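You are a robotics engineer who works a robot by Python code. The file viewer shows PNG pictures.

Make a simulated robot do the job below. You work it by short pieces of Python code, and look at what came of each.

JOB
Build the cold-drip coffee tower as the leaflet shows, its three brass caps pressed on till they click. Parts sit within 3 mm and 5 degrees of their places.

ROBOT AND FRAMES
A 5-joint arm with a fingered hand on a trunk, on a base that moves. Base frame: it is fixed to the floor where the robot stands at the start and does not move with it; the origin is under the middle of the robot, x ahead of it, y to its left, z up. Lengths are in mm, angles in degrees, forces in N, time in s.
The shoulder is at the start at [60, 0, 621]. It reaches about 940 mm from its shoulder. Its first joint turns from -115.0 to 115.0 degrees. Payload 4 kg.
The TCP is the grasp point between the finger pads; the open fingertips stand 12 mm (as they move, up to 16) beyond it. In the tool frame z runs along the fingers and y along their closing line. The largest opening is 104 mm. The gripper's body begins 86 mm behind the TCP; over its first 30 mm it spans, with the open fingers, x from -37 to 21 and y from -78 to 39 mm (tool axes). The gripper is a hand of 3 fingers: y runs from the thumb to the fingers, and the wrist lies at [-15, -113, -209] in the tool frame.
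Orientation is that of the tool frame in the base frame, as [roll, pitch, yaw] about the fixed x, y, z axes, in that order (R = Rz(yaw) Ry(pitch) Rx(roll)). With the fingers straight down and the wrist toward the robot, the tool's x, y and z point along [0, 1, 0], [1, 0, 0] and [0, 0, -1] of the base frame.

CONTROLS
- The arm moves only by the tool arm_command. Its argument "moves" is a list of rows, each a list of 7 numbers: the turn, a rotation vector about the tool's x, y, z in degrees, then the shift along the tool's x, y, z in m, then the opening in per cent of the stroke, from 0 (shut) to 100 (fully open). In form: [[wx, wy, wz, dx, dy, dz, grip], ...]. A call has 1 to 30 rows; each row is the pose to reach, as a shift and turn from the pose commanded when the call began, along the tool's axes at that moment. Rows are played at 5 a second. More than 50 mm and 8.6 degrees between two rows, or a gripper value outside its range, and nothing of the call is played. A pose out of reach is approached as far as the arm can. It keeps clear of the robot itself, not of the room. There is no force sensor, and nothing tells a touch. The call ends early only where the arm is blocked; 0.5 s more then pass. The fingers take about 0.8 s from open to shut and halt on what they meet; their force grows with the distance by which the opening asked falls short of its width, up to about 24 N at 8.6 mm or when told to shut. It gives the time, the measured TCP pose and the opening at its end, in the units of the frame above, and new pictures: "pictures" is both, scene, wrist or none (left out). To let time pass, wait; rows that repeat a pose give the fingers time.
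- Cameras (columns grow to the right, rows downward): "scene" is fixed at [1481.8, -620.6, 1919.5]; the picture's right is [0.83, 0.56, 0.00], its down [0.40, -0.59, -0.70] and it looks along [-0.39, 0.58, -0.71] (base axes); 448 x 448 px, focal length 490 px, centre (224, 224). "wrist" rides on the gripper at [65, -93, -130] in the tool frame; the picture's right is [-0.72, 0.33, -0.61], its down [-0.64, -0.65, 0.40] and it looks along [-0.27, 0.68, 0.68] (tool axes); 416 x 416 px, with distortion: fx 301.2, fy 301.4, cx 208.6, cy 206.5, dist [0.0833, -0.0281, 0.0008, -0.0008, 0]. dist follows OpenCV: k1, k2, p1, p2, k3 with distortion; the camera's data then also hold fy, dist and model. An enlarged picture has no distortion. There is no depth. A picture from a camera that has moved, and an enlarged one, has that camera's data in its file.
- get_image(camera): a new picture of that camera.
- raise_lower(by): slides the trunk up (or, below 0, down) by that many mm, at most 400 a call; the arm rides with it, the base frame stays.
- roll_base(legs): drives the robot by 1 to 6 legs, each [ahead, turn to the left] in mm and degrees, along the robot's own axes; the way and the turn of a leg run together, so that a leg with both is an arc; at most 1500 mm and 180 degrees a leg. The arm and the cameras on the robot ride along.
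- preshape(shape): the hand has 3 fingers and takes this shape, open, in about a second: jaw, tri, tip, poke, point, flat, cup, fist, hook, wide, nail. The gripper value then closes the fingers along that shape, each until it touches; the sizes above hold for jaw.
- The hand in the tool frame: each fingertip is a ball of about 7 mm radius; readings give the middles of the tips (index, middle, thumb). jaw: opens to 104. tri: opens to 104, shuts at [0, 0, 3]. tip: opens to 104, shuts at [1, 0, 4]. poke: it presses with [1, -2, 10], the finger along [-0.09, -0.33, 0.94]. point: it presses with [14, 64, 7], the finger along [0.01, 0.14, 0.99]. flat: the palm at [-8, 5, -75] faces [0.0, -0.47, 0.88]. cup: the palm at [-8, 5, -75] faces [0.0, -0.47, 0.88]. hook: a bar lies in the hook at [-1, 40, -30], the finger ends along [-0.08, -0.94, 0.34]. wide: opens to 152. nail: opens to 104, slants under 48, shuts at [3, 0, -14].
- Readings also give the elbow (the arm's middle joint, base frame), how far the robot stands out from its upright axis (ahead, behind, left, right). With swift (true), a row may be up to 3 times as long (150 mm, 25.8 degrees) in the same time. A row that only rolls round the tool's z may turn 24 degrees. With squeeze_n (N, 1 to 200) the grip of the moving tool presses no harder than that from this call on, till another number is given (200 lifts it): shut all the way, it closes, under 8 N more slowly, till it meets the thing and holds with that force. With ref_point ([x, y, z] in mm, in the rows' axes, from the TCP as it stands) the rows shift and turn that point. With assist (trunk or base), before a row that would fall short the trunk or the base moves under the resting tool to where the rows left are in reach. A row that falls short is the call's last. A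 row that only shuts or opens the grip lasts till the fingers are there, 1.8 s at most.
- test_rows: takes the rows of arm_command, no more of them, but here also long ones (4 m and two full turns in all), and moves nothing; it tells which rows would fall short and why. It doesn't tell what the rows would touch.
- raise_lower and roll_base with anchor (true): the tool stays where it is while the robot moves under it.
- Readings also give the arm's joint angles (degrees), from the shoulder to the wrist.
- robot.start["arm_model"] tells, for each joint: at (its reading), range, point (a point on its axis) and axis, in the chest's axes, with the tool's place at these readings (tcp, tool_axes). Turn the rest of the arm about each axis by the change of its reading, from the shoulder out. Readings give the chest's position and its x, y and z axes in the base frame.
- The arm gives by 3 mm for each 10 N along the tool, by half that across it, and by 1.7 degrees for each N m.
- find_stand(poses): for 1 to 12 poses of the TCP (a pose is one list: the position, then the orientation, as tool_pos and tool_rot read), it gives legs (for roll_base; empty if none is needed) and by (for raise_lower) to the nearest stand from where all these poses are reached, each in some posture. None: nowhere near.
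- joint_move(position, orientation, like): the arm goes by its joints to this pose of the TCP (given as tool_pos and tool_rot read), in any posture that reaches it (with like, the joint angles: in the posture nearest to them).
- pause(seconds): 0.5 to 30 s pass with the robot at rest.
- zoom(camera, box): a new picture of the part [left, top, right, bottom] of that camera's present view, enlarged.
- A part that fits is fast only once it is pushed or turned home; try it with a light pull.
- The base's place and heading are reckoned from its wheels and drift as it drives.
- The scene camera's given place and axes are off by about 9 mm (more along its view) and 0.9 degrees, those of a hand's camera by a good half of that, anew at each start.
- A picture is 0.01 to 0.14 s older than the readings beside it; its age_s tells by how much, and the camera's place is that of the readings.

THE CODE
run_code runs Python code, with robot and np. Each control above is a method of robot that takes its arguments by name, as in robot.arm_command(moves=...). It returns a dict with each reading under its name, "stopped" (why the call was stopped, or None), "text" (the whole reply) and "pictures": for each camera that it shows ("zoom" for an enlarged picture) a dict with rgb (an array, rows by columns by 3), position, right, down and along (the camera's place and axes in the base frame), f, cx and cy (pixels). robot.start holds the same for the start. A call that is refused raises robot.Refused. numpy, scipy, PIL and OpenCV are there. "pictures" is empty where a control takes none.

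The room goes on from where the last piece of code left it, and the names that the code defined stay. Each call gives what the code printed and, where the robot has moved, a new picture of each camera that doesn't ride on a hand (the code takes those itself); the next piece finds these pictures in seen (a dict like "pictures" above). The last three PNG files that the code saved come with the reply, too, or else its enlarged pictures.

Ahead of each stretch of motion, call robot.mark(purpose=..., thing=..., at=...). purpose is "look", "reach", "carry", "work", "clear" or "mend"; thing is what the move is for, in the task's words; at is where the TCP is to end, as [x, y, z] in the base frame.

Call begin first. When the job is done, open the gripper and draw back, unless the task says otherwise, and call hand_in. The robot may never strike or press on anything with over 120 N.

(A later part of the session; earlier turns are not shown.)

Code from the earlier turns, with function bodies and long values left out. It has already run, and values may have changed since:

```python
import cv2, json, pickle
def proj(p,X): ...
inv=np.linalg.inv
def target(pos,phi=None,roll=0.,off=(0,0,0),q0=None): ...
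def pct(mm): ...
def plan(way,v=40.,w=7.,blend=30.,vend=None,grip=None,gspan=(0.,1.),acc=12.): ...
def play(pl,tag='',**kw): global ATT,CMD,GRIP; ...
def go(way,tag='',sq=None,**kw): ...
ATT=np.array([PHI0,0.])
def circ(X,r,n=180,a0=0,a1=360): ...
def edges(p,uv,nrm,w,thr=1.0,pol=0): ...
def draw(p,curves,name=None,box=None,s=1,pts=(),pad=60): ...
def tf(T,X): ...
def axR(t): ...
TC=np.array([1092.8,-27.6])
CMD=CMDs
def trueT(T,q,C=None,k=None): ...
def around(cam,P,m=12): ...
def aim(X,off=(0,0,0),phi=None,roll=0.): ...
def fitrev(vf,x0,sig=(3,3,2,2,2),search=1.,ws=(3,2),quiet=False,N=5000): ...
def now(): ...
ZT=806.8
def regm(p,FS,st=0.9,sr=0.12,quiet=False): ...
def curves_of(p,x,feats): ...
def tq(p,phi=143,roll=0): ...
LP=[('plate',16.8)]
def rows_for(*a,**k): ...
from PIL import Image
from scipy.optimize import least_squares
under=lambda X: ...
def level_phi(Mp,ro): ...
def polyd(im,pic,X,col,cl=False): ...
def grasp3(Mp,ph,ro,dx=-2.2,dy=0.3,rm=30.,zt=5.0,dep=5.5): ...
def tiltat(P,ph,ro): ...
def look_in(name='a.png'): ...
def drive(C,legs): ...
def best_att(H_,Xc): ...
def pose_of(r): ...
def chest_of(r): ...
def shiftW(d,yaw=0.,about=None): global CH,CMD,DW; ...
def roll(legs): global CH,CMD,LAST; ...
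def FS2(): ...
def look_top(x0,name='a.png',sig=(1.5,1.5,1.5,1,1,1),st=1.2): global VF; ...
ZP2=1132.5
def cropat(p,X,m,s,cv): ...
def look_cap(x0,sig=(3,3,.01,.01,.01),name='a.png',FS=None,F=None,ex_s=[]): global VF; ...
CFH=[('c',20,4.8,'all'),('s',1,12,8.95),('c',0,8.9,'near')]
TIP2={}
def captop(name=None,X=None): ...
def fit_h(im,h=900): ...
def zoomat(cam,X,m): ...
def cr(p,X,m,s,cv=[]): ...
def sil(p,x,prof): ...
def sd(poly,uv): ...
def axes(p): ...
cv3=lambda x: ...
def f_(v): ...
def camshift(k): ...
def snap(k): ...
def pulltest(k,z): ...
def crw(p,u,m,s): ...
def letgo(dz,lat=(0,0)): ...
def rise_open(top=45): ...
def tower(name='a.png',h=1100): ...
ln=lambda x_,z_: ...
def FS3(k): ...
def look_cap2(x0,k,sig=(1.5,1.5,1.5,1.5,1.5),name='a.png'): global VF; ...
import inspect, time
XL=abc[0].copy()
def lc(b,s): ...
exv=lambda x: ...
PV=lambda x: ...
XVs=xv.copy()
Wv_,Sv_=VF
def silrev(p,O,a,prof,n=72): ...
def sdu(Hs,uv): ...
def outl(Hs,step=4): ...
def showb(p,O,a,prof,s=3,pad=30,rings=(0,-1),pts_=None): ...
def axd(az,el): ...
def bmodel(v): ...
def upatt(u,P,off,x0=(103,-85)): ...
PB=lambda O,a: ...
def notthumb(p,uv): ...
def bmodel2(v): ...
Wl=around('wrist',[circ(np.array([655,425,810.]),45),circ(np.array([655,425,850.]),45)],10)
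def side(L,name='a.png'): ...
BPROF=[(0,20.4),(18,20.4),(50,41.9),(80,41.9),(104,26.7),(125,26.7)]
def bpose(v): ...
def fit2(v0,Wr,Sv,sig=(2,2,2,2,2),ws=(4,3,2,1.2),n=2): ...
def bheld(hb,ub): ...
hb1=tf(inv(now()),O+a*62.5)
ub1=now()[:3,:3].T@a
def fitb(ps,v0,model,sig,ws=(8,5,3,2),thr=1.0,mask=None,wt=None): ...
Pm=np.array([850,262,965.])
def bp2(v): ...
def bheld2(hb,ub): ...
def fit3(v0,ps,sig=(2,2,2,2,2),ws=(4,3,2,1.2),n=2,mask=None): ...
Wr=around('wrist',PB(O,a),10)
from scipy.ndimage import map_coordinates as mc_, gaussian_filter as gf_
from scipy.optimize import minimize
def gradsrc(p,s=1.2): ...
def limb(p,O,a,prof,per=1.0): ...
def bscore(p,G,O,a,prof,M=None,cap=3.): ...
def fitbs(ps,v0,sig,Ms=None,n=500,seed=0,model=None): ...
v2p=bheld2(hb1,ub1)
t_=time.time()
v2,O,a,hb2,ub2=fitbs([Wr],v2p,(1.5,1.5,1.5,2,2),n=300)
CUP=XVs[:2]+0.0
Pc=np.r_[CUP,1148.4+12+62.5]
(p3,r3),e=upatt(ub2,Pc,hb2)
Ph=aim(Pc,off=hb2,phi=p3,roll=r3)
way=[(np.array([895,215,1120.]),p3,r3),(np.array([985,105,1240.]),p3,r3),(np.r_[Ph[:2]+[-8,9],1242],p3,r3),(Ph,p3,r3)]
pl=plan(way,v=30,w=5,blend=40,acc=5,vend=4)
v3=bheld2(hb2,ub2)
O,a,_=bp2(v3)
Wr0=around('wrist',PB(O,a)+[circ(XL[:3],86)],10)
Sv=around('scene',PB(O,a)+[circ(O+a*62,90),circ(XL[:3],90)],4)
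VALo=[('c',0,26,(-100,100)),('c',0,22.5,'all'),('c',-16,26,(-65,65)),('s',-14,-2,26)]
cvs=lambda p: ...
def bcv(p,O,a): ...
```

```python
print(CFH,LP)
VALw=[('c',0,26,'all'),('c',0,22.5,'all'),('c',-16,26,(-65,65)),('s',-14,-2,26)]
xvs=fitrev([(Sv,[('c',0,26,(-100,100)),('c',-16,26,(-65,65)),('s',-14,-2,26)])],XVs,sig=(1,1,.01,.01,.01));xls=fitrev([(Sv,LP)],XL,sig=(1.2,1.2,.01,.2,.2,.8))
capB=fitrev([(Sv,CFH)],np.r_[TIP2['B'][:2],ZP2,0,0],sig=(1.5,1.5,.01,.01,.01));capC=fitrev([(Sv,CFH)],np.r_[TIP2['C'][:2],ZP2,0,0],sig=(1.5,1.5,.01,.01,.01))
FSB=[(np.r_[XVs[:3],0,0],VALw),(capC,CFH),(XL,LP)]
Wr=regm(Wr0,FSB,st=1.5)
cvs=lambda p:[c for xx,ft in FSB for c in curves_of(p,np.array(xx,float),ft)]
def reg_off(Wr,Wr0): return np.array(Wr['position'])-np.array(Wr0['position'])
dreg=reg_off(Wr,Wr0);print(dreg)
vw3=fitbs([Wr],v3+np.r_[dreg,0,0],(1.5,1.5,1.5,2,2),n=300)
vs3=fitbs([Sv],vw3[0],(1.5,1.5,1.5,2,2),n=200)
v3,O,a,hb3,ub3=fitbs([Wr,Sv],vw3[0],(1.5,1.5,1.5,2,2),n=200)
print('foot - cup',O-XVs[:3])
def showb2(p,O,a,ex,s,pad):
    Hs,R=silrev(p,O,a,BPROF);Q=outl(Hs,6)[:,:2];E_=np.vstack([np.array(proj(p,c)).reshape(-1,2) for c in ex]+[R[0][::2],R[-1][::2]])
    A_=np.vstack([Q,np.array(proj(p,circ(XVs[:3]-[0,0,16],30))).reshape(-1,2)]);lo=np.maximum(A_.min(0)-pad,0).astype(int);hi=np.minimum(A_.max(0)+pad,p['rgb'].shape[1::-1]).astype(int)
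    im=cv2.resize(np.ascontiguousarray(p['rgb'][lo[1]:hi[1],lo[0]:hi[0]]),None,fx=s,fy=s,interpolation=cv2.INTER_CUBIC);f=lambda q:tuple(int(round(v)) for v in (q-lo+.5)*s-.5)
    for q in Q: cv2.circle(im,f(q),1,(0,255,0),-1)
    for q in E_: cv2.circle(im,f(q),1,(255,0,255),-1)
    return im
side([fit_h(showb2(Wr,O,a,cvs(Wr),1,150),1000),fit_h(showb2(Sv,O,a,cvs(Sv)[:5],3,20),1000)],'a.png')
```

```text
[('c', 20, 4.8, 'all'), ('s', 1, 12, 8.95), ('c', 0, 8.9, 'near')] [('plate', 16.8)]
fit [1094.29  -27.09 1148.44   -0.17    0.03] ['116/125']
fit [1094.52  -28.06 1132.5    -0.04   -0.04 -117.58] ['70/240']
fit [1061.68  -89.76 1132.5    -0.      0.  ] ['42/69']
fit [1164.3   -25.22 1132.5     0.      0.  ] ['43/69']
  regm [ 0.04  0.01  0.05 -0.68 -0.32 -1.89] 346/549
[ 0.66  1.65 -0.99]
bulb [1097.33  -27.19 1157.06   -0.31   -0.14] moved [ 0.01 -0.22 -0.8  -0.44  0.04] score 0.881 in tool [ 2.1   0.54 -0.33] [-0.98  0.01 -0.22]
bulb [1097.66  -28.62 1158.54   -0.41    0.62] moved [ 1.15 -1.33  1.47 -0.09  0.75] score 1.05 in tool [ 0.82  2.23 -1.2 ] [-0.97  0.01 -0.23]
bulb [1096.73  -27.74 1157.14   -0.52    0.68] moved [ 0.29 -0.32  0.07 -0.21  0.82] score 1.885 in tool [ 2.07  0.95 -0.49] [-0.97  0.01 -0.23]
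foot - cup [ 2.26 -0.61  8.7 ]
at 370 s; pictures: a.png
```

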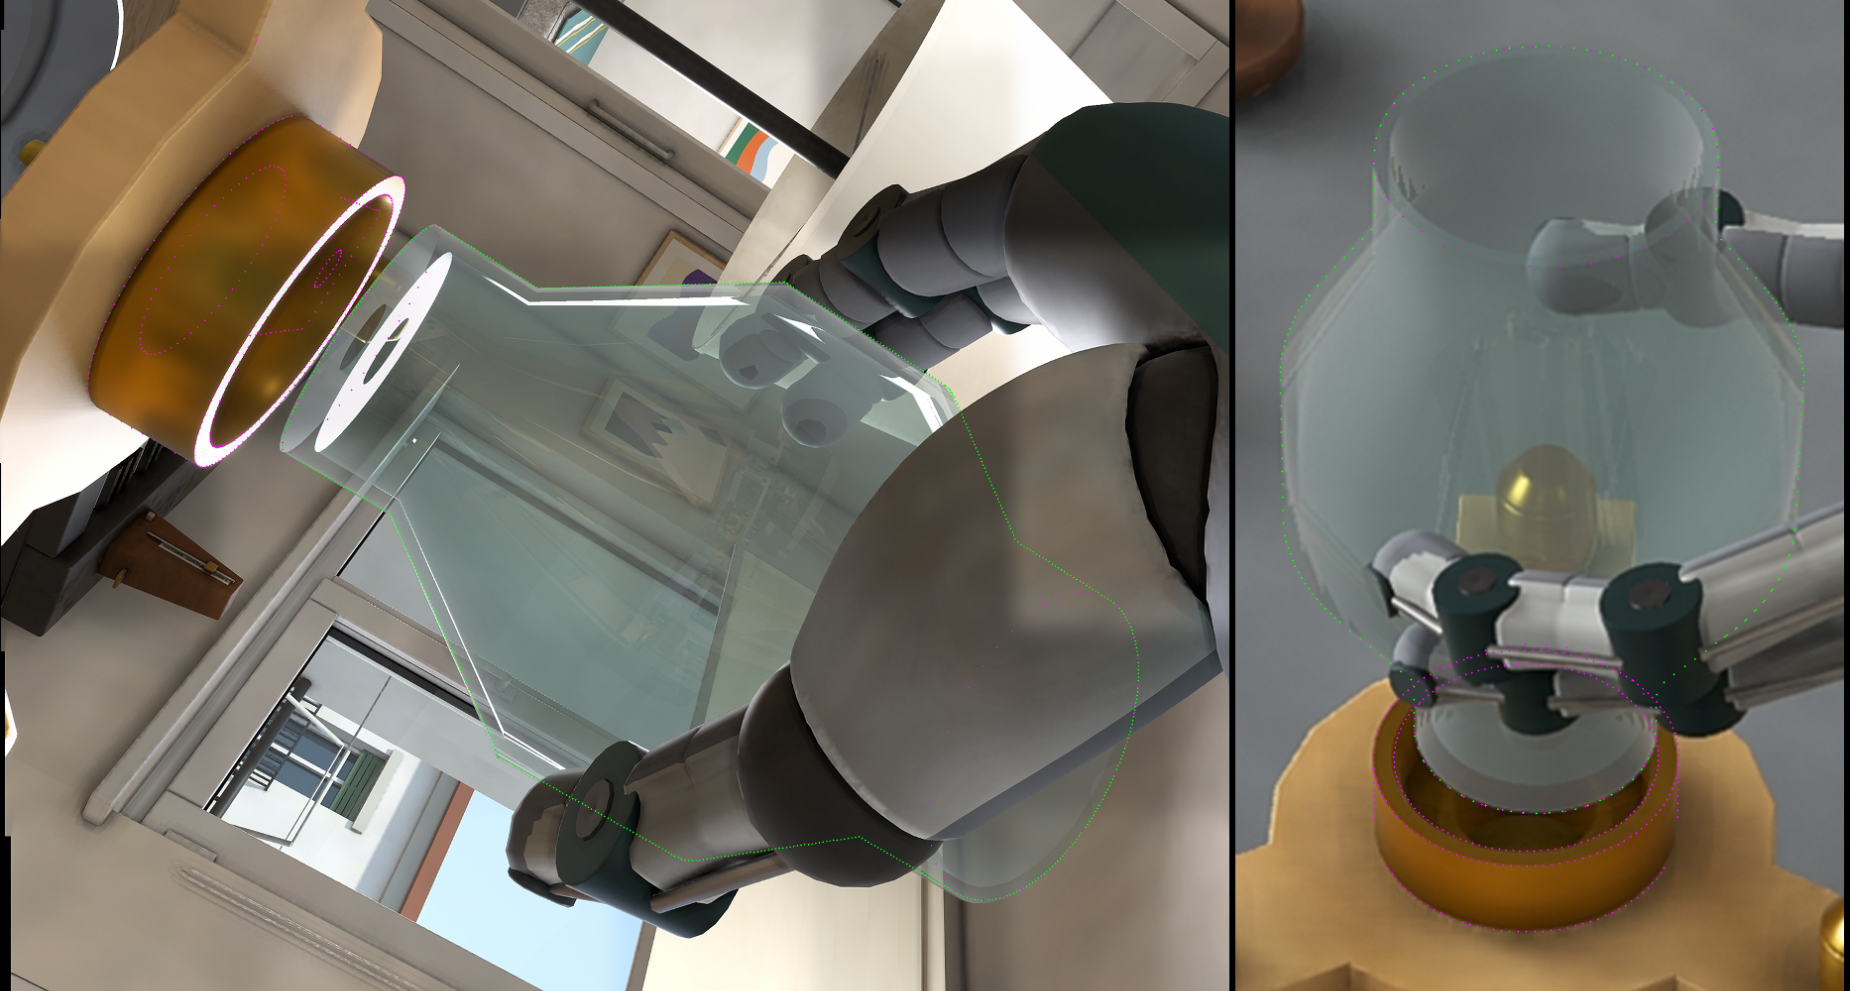

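```python
def bcorr(O,a,Ot,level=True):
    T=now();hf=tf(inv(T),O);u=T[:3,:3].T@a
    if level:
        Tc=trueT(*target(CMD[:3,3],*ATT));dR=T[:3,:3]@Tc[:3,:3].T
        f=lambda v:(dR@trueT(*target(CMD[:3,3],v[0],v[1]))[:3,:3]@u)[:2]*57.3
        at_=least_squares(f,ATT,diff_step=1e-3).x
    else: at_=np.array(ATT)
    P=CMD[:3,3].copy();f0=tf(trueT(*target(P,*ATT)),hf)
    for i in range(3): P=P+(Ot-O)-(tf(trueT(*target(P,*at_)),hf)-f0)
    return P,at_[0],at_[1]
def blook(v0,name='a.png',sig=(1.2,1.2,1.2,1.2,1.2)):
    global VF
    O,a,_=bp2(v0)
    Wr0=around('wrist',PB(O,a)+[circ(XL[:3],86)],10);Sv=around('scene',PB(O,a)+[circ(O+a*62,90),circ(XL[:3],90)],4)
    Wr=regm(Wr0,FSB,st=1.5);VF=(Wr,Sv)
    print('valve by scene',fitrev([(Sv,[('c',0,26,(-100,100)),('c',-16,26,(-65,65)),('s',-14,-2,26)])],XVs,sig=(1,1,.01,.01,.01),quiet=True)[:2]-XVs[:2])
    v,O,a,hb,ub=fitbs([Wr,Sv],v0,sig,n=300);print('foot - cup',O-XVs[:3])
    side([fit_h(showb2(Wr,O,a,cvs(Wr),1,150),1000),fit_h(showb2(Sv,O,a,cvs(Sv)[:5],3,20),1000)],name);return v,O,a,hb,ub
Ot=np.r_[XVs[:2]+[-.35,-.25],XVs[2]+2.3];c_=bcorr(O,a,Ot);print(c_,CMD[:3,3],ATT)
robot.mark(purpose='carry',thing='water bulb',at=list(c_[0]-[0,0,15]))
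go([c_],'align',v=4,vend=2,acc=2.5);print(LAST['fingertips'])
v4,O,a,hb4,ub4=blook(bheld2(hb3,ub3))
```

```text
(array([1090.08,  -26.78, 1216.4 ]), np.float64(99.92234632099695), np.float64(-81.5931699445119)) [1093.45  -26.57 1222.81] [ 99.13 -81.92]
align t 370.7 cmd [1090.08  -26.78 1216.4 ] err [ 4.77  0.99 -0.31] rerr [ 0.09 -0.1   0.14] gap 78.8 q [-48.1   6.2 118.1 -24.3 -81.6] chest [1493.1, 495.3, 1112.5] 
[[5.5, 47.0, 4.5], [-11.7, 46.1, 4.2], [1.7, -45.2, 2.5]]
  regm [ 0.   -0.01  0.04 -1.61 -1.28 -1.31] 335/552
valve by scene [-0.16  0.05]
bulb [1094.51  -26.47 1150.53    0.14    0.08] moved [ 0.12 -0.37 -1.13  0.21 -0.06] score 1.824 in tool [ 3.18  1.32 -0.21] [-0.97  0.02 -0.23]
foot - cup [0.03 0.65 2.08]
at 371 s; pictures: scene, a.png
```

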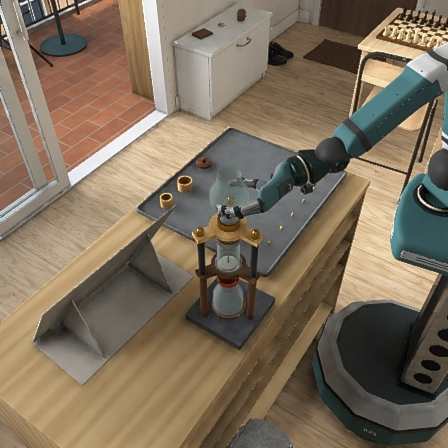

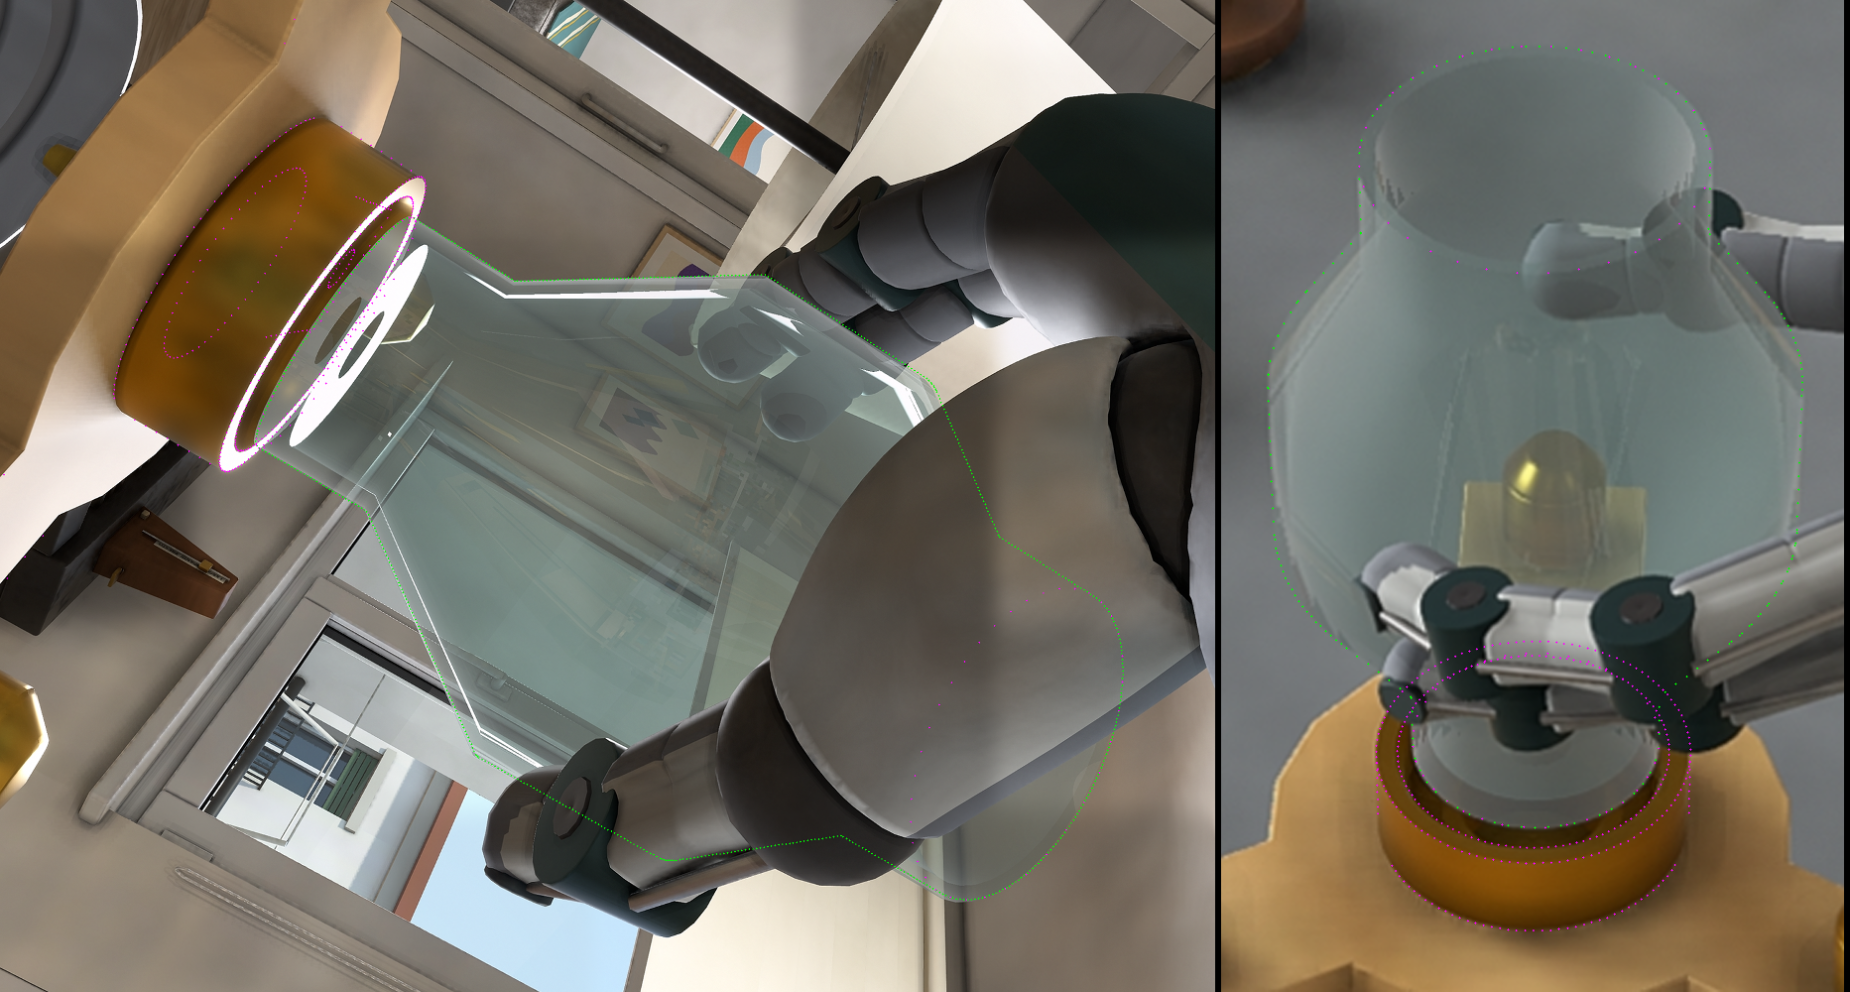

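```python
G_=gradsrc(Wv_,1.5)
def ringscore(p,G,c,r_,arc=None):
    P=circ(c,r_,120);U=np.array(proj(p,P)).reshape(-1,2);N=np.gradient(U,axis=0);N=np.c_[N[:,1],-N[:,0]];N/=np.linalg.norm(N,axis=1)[:,None]
    g=np.stack([mc_(G[0][...,k],U.T[::-1],order=1)*N[:,0]+mc_(G[1][...,k],U.T[::-1],order=1)*N[:,1] for k in range(3)],1)
    return np.mean([np.linalg.norm(np.clip(ch,-2,2).mean(0)) for ch in np.array_split(g,12)])
best=sorted([(ringscore(Wv_,G_,XVs[:3]+[0,0,h],r_),h,r_) for h in np.arange(-15,-10,.25) for r_ in np.arange(11,15,.25)])[::-1][:3];print(np.round(best,2))
hf_=best[0][1]
print([(r_,round(ringscore(Wv_,G_,XVs[:3]+[0,0,hf_],r_),2)) for r_ in np.arange(20,23,.25)])
Image.fromarray(fit_h(draw(Wv_,[circ(XVs[:3]+[0,0,hf_],best[0][2],60),circ(XVs[:3]+[0,0,hf_],21.4,60),circ(XVs[:3],22.5,60)],pad=40),900)).save('a.png')
```

```text
[[  3.07 -12.25  12.5 ]
 [  3.05 -12.5   12.5 ]
 [  3.04 -12.    12.5 ]]
[(np.float64(20.0), np.float64(1.57)), (np.float64(20.25), np.float64(1.87)), (np.float64(20.5), np.float64(2.01)), (np.float64(20.75), np.float64(1.7)), (np.float64(21.0), np.float64(1.36)), (np.float64(21.25), np.float64(0.73)), (np.float64(21.5), np.float64(1.61)), (np.float64(21.75), np.float64(1.59)), (np.float64(22.0), np.float64(1.53)), (np.float64(22.25), np.float64(1.49)), (np.float64(22.5), np.float64(1.37)), (np.float64(22.75), np.float64(1.2))]
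at 371 s; pictures: a.png
```

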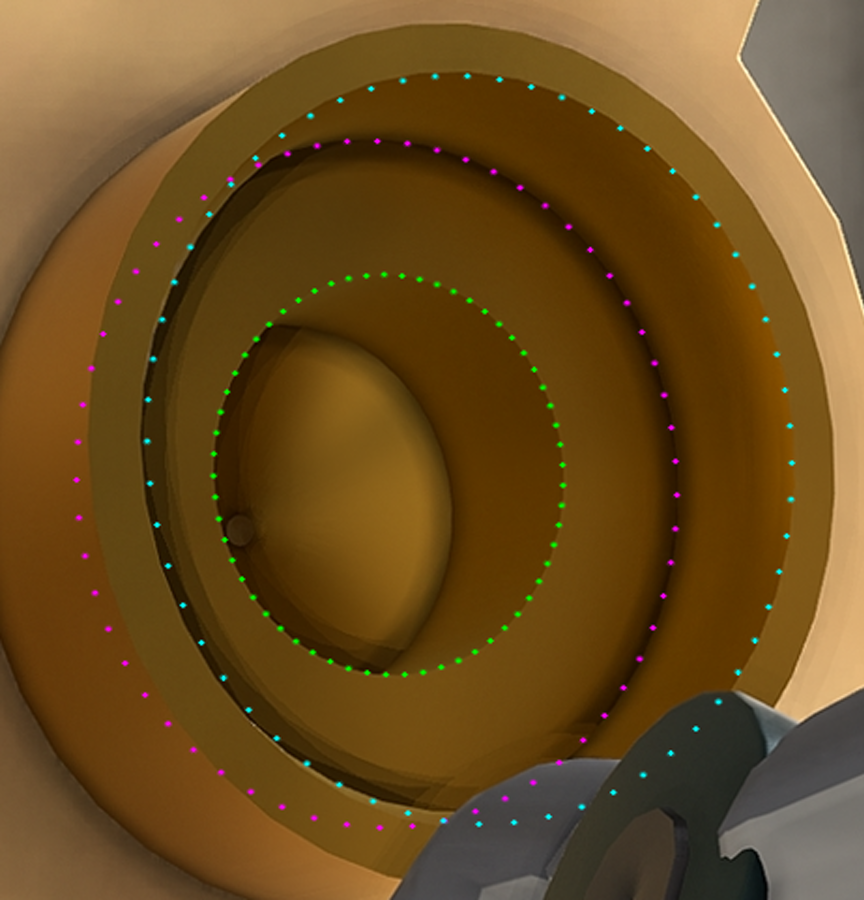

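```python
P1=CMD[:3,3].copy();d=np.array([-.3,-.85,0])
robot.mark(purpose='carry',thing='water bulb',at=list(P1+d-[0,0,14.1]))
go([(P1+d-[0,0,1.5],*ATT),(P1+d-[0,0,14.1],*ATT)],'insert',v=3,blend=.5,vend=1.5,acc=2);print(LAST['fingertips'])
v5,O,a,hb5,ub5=blook(bheld2(hb4,ub4))
```

```text
insert t 372.1 cmd [1089.78  -27.63 1202.3 ] err [3.67 2.34 0.49] rerr [ 0.06 -0.    0.22] gap 78.8 q [-48.1   7.5 119.1 -26.6 -81.6] chest [1493.0, 495.3, 1112.5] 
[[5.5, 47.0, 4.5], [-11.7, 46.1, 4.2], [1.7, -45.2, 2.5]]
  regm [ 0.08 -0.02  0.07 -1.09 -1.61 -1.84] 335/567
valve by scene [-0.12 -0.03]
bulb [1093.58  -28.71 1136.17   -1.51    0.66] moved [ 0.39 -0.23 -0.54 -1.64  0.55] score 1.25 in tool [ 3.77  1.67 -0.36] [-0.97 -0.01 -0.25]
foot - cup [ -0.89  -1.58 -12.27]
at 372 s; pictures: scene, a.png
```

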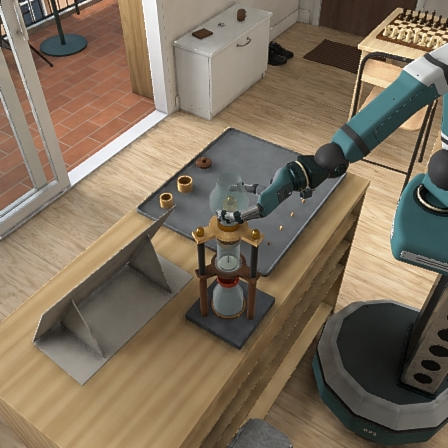

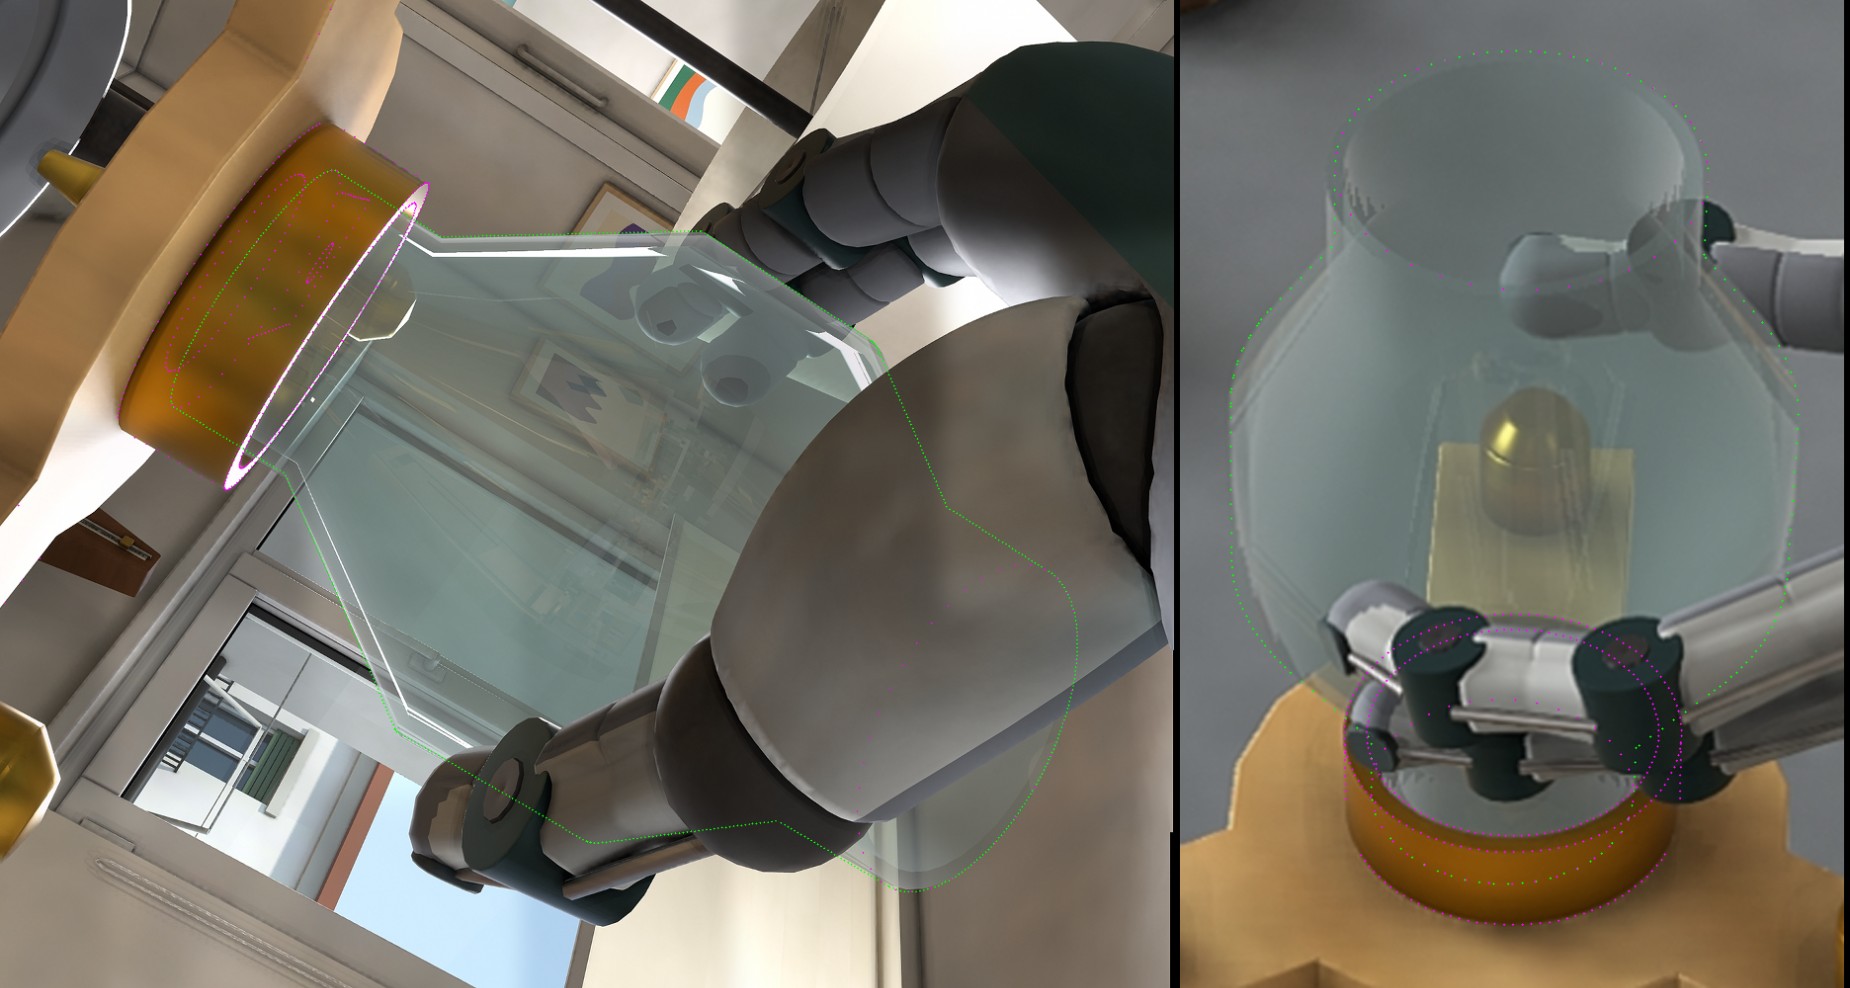

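```python
P1=CMD[:3,3].copy();zt=CMD[:3,2].copy()
robot.mark(purpose='clear',thing='water bulb',at=list(P1-zt*90))
ds_=(0,0,0,4,14,30,50,70,84,90);gs_=[pct(82),pct(92)]+[100]*8
R_=[target(P1-zt*d_,*ATT) for d_ in ds_];Ts_=[a_ for a_,b_ in R_]
print(np.round([tf(inv(CMD),T_[:3,3]+T_[:3,1]*59) for T_ in Ts_],0)[[0,4,6,9]],[np.round(b_) for a_,b_ in R_][-1])
print(robot.test_rows(moves=rows_for(Ts_,gs_))['text'][:100])
```

```text
[[ -0.  59.   0.]
 [  0.  59. -15.]
 [  1.  59. -53.]
 [  1.  59. -96.]] [-54.  -5. 130. -25. -82.]
every row is in reach
fingertips at the last pose, as now bent (base frame): [[1191.0, -41.0, 1216.0
at 372 s; pictures: scene
```

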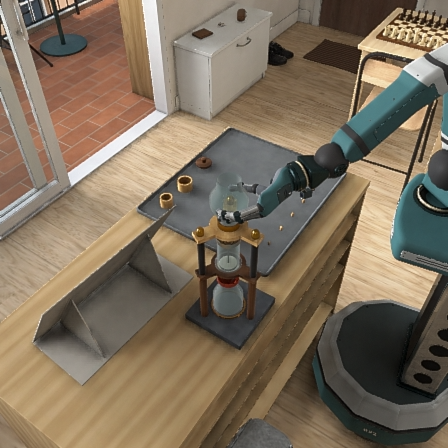

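```python
Ts_[0]=CMD.copy();Ts_[1]=CMD.copy();Ts_[2]=CMD.copy()
play((Ts_,gs_,np.array([np.r_[T_[:3,3],ATT] for T_ in Ts_]),np.array([b_ for a_,b_ in R_])),'let go')
v6,O,a,_,_=blook(np.r_[XVs[:2]-.4,1136.3,0,0],sig=(.8,.8,.5,.6,.6))
print('foot off TC',O[:2]-TC,'mouth off TC',(O+a*125)[:2]-TC,(O+a*125)[2])
abc=tower('b.png')
```

```text
let go t 379.8 cmd [1171.31    4.7  1222.49] err [4.45 2.35 1.  ] rerr [0.05 0.11 0.12] gap 98.4 q [-53.6  -5.5 130.2 -24.9 -81.7] chest [1493.2, 495.5, 1112.5] 
  regm [ 0.07  0.04  0.04 -1.47 -1.44 -2.01] 369/548
valve by scene [-0.17  0.01]
bulb [1094.35  -27.03 1136.18   -0.12    0.19] moved [ 0.48  0.63 -0.12 -0.12  0.19] score 1.584 in tool [ 3.89 -6.23 89.32] [-0.97  0.01 -0.23]
foot - cup [ -0.12   0.1  -12.26]
foot off TC [1.15 1.14] mouth off TC [1.56 1.4 ] 1261.1767226718164
fit [1094.47  -28.03 1132.5    -0.08   -0.   -117.5 ] ['81/240']
fit [1093.99  -28.1   997.8    -0.     -0.1   121.38] ['83/240']
fit [1093.66  -28.62 1083.3    -0.04    0.04] ['106/106']
light off centre [1.27 0.13] 2.5014132376873732 dark [0.78 0.07] 1.3786945010021583 cyl [ 0.45 -0.45]
at 380 s; pictures: scene, a.png, b.png
```

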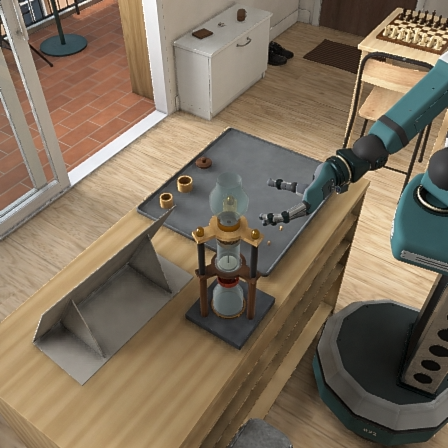

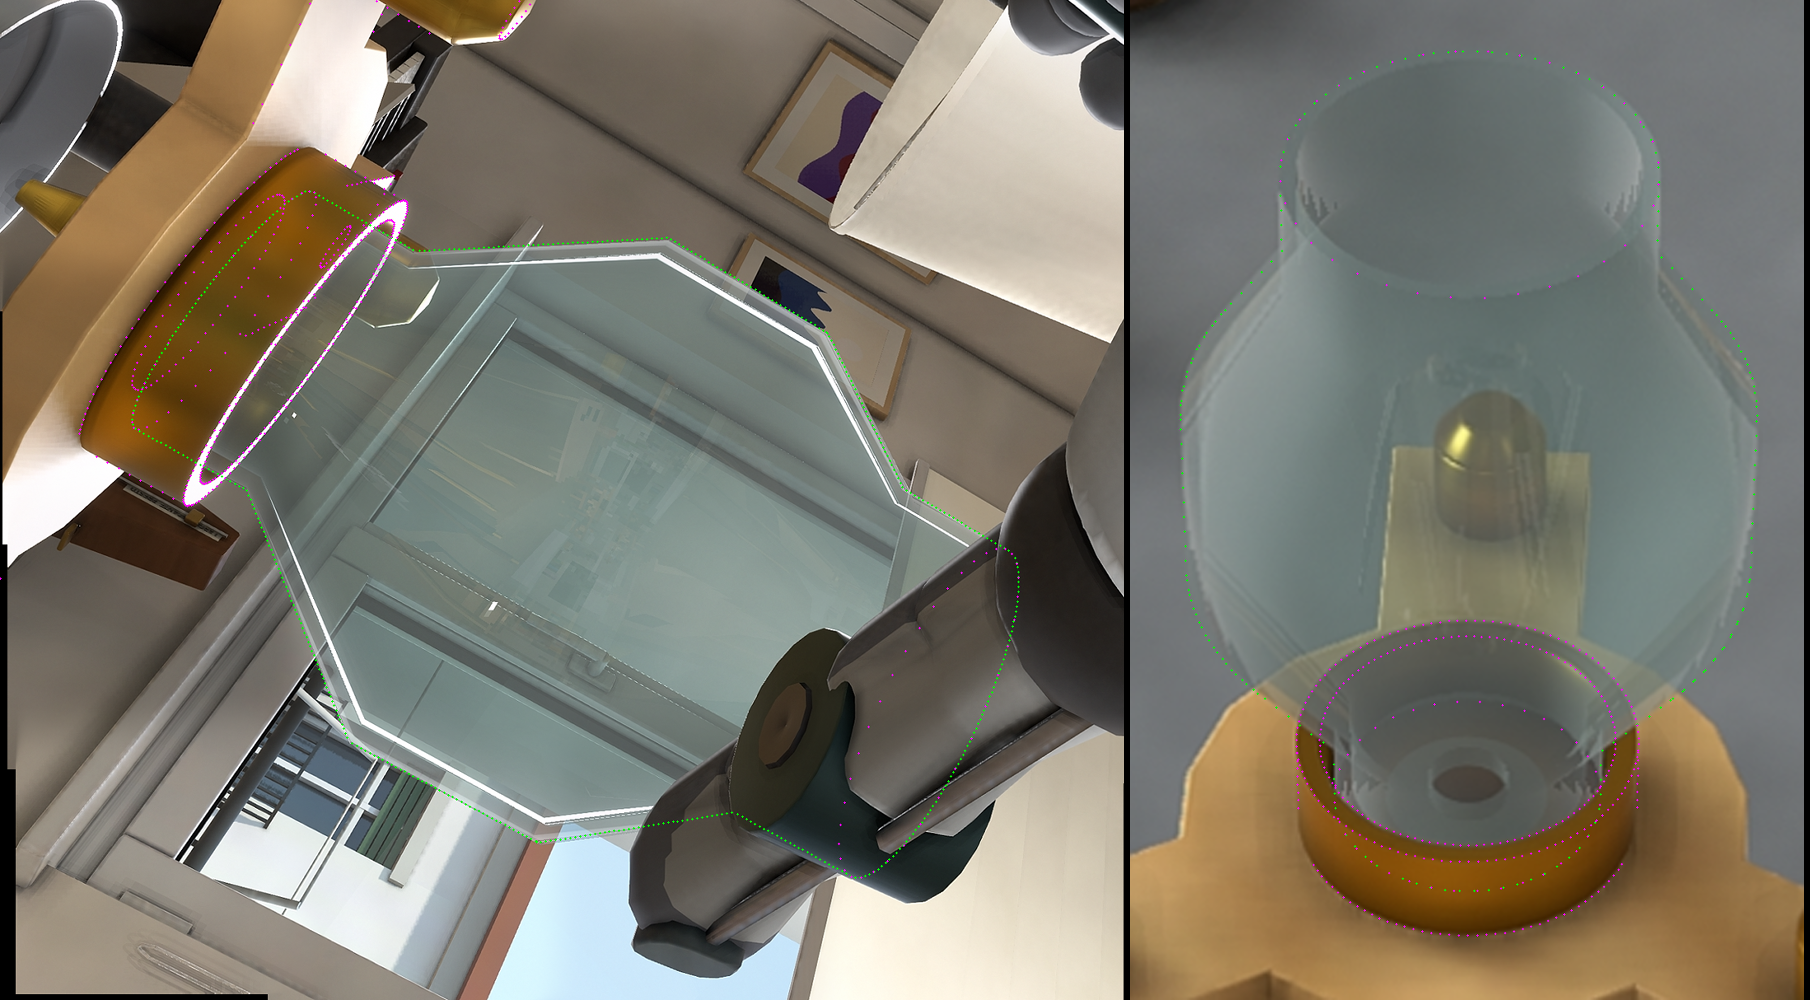

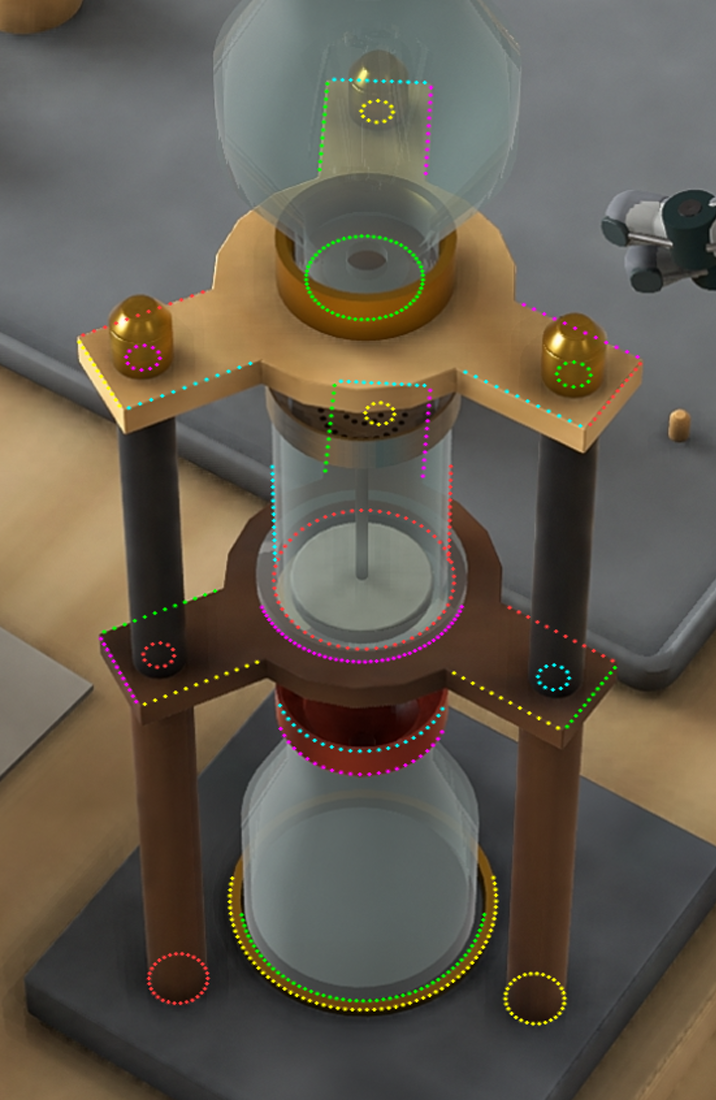

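```python
XB=v6.copy();MOUTH=O+a*125
Sl=around('scene',[circ(np.array([655,425,805.]),45),circ(np.array([655,425,850.]),45)],4)
def lmodel(v):
    x,y,rp,hp,rd,hd,rk0,rk1,hk=v
    return np.array([x,y,ZT]),np.array([0,0,1.]),[(0,rp),(hp,rp),(hp+.01,rd),(hd-1,rd),(hd,rd-1.2),(hd+.01,rk0),(hk-2,rk1),(hk,rk1-2)]
vl0=np.array([655,425,22.5,8,29,16,8.3,9,31.])
def showl(p,v,s,pad=25):
    O_,a_,pr=lmodel(v);return showb(p,O_,a_,pr,s,pad,rings=(0,2,4,5,7))
side([fit_h(showl(Sl,vl0,6),800),fit_h(showl(Wl,vl0,2,60),800)],'a.png')
```

```text
at 380 s; pictures: a.png
```

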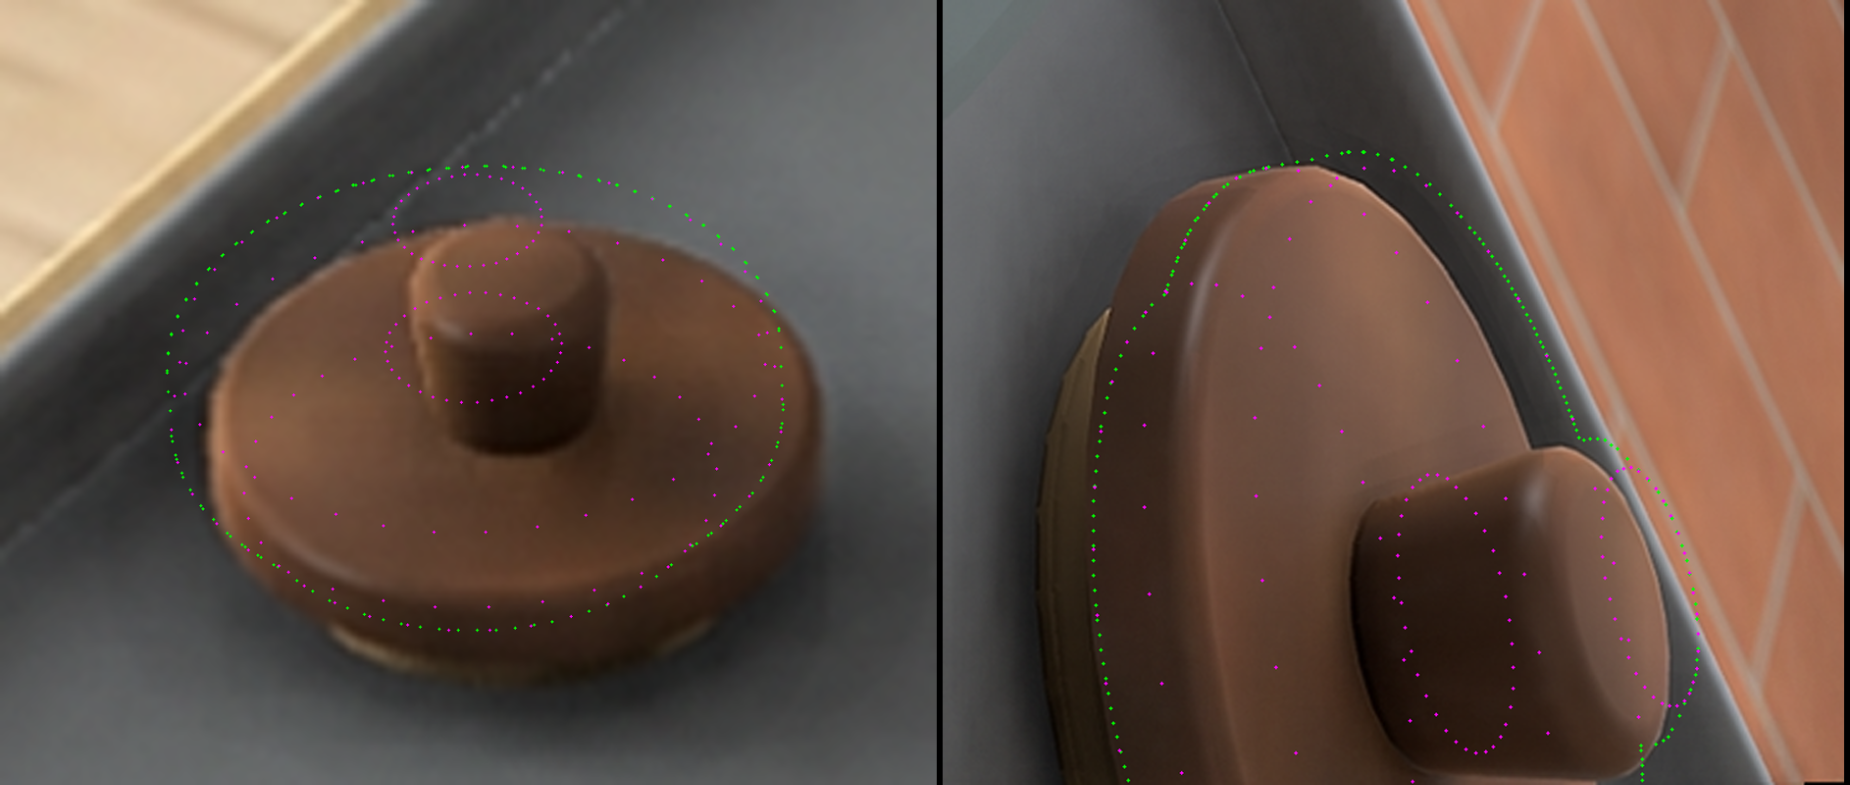

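```python
def lmodel(v):
    x,y,rp,hp,rd,hd,rk0,rk1,hk=v
    return np.array([x,y,ZT]),np.array([0,0,1.]),[(0,rp-1.5),(2.5,rp),(hp,rp),(hp+.01,rd),(hd-1,rd),(hd,rd-1.2),(hd+.01,rk0),(hk-2,rk1),(hk,rk1-2)]
def lfeat(v):
    x,y,rp,hp,rd,hd,rk0,rk1,hk=v
    return [('c',hp,rd,(-75,75)),('c',hd,rd-.6,(105,165)),('c',hd,rd-.6,(-165,-105)),('c',hd,rk0,(-80,80)),('s',hd+2,hk-3,(rk0+rk1)/2),('c',hk-.6,rk1-.7,(110,250)),('c',0,rp-1.5,(-30,30))]
vl0=np.array([662.5,420.5,22.5,8.5,29,16.5,8.3,9.3,31.5])
def fitl(ps,v0,sig,ws=(5,3,2)):
    v=np.array(v0,float);v0=v.copy();sig=np.array(sig,float);n=len(v)
    def cu(p,v,k):
        d=np.zeros(3) if k==0 else np.r_[v[9:12]]
        return [np.array(proj(p,c)).reshape(-1,2) for c in curves_of(p,np.r_[v[:2],ZT,0,0]+np.r_[d,0,0],lfeat(v[:9]))]
    for w in ws:
        E=[]
        for k,p in enumerate(ps):
            C=cu(p,v,k);U=np.vstack(C);N=np.vstack([np.gradient(c,axis=0) for c in C]);N=np.c_[N[:,1],-N[:,0]];N/=np.linalg.norm(N,axis=1)[:,None]
            sc=p['f']/np.linalg.norm(np.r_[v[:2],ZT]-np.array(p['position']));uv,ok=edges(p,U,N,max(2.2,w*sc/1.9),.7);E.append((uv,ok,N,sc,[len(c) for c in C]))
        def res(u):
            r=[]
            for k,(p,(uv,ok,N,sc,L)) in enumerate(zip(ps,E)):
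                C=cu(p,u,k);U=np.vstack([np.c_[np.interp(np.linspace(0,1,l),np.linspace(0,1,len(c)),c[:,0]),np.interp(np.linspace(0,1,l),np.linspace(0,1,len(c)),c[:,1])] for c,l in zip(C,L)]);r.append((((U-uv)*N).sum(1)/sc/.3)[ok])
            return np.r_[np.concatenate(r),(u-v0)/sig]
        v=least_squares(res,v,loss='soft_l1',f_scale=.7,diff_step=None,jac=lambda u:np.array([(res(u+np.eye(n)[i]*.05)-res(u-np.eye(n)[i]*.05))/.1 for i in range(n)]).T,max_nfev=15).x
    print(np.round(v,2),[e[1].sum() for e in E]);return v
vl=fitl([Sl],np.r_[vl0,0,0,0],[5,5,1,1,1,1,1,1,1,1,1,1])
vl=fitl([Sl,Wl],vl,[2,2,1,1,1,1,1,1,1,1.5,1.5,1.5])
cl=lambda p,d:curves_of(p,np.r_[vl[:2],ZT,0,0]+np.r_[d,0,0],lfeat(vl[:9]))
side([fit_h(draw(Sl,cl(Sl,[0,0,0]),pad=15),800),fit_h(draw(Wl,cl(Wl,vl[9:]),box=[0,0,9999,9999],s=2),800)],'a.png')
```

```text
[664.22 419.53  22.96   9.31  29.19  16.2    7.1   10.65  31.86   0.     0.     0.  ] [np.int64(172)]
[663.66 420.3   23.76   8.19  28.96  15.7    7.36   9.64  32.01  -1.16   0.81  -0.01] [np.int64(168), np.int64(127)]
at 380 s; pictures: a.png
```

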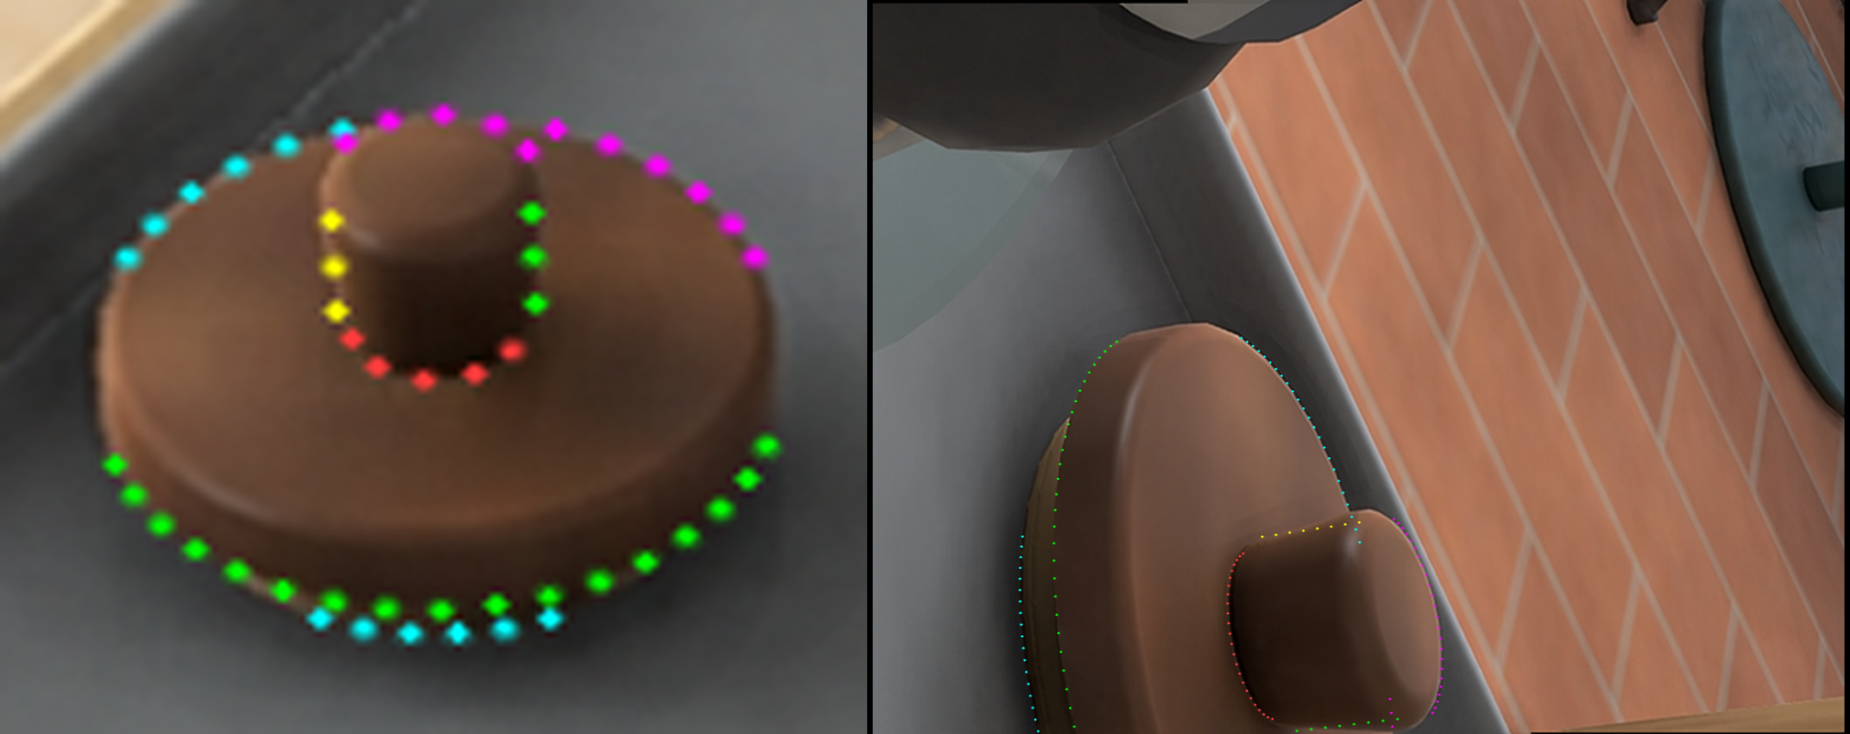

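```python
XLID=np.r_[vl[:2],ZT,0,0];LID=[('c',8.1,29,(-75,75)),('c',15.5,28.4,(100,260)),('c',15.8,7.4,(-80,80)),('c',31.4,8.9,(110,250)),('s',9,14,29)]
OFFL=np.array([-1.9,0.8,16.6]);KB=np.r_[vl[:2],ZT+15.8]
Pg=aim(KB,off=OFFL);print(Pg,tq(Pg))
way=[(np.array([1140,105,1215.]),105,-72),(np.array([980,290,1120.]),126,-30),(Pg+[40,-5,120],143,0),(Pg+[0,0,65],143,0),(Pg+[0,0,36],143,0)]
pl=plan(way,v=46,w=7.5,blend=55,grip=pct(38),gspan=(0.15,0.8),vend=8)
print(len(pl[0]));print(robot.test_rows(moves=rows_for(pl[0],pl[1]))['text'][:120])
HP=np.array([(6,66,15),(-16,66,15),(0,-66,15),(6,74,-25),(-20,74,-25),(0,-74,-25),(68,-105,-145.5),(21,39,-86),(-37,39,-86),(21,-78,-86),(-37,-78,-86)],float)
def clr(T_):
    W_=np.array([tf(T_,h_) for h_ in HP]);r_=np.linalg.norm(W_[:,:2]-TC,axis=1)
    return min(min(np.hypot(max(0,r-42),max(0,w[2]-1262)),np.hypot(max(0,r-88),max(0,w[2]-1154))) for r,w in zip(r_,W_))
for T_,q_ in list(zip(pl[0],pl[3]))[::2]: print(np.round(T_[:3,3]),np.round(q_),round(clr(T_)))
```

```text
[663.85 418.62 838.2 ] (array([ 7., 70., 49., 23.,  0.]), np.float64(0.0))
26
every row is in reach
fingertips at the last pose, as now bent (base frame): [[608.0, 406.0, 869.0], [606.0, 423.0, 868.
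[1168.   16. 1222.] [-53.  -7. 131. -24. -81.] 48
[1153.   64. 1218.] [-49. -13. 135. -19. -76.] 27
[1127.  117. 1206.] [-42. -17. 137. -14. -69.] 40
[1097.  155. 1190.] [-36. -17. 137. -10. -61.] 42
[1067.  189. 1172.] [-30. -15. 136.  -6. -53.] 71
[1037.  224. 1154.] [-24. -12. 134.  -3. -45.] 107
[1006.  259. 1136.] [-18.  -9. 131.   0. -37.] 157
[ 966.  294. 1112.] [-12.  -2. 126.   2. -29.] 202
[ 901.  326. 1074.] [ -5.  10. 117.   4. -21.] 249
[ 829.  357. 1032.] [ -0.  24. 103.   9. -14.] 278
[758. 389. 990.] [ 4. 38. 85. 17. -6.] 332
[691. 415. 940.] [ 7. 55. 62. 26. -0.] 394
[665. 419. 887.] [ 7. 65. 51. 27.  0.] 413
at 380 s; pictures: scene
```

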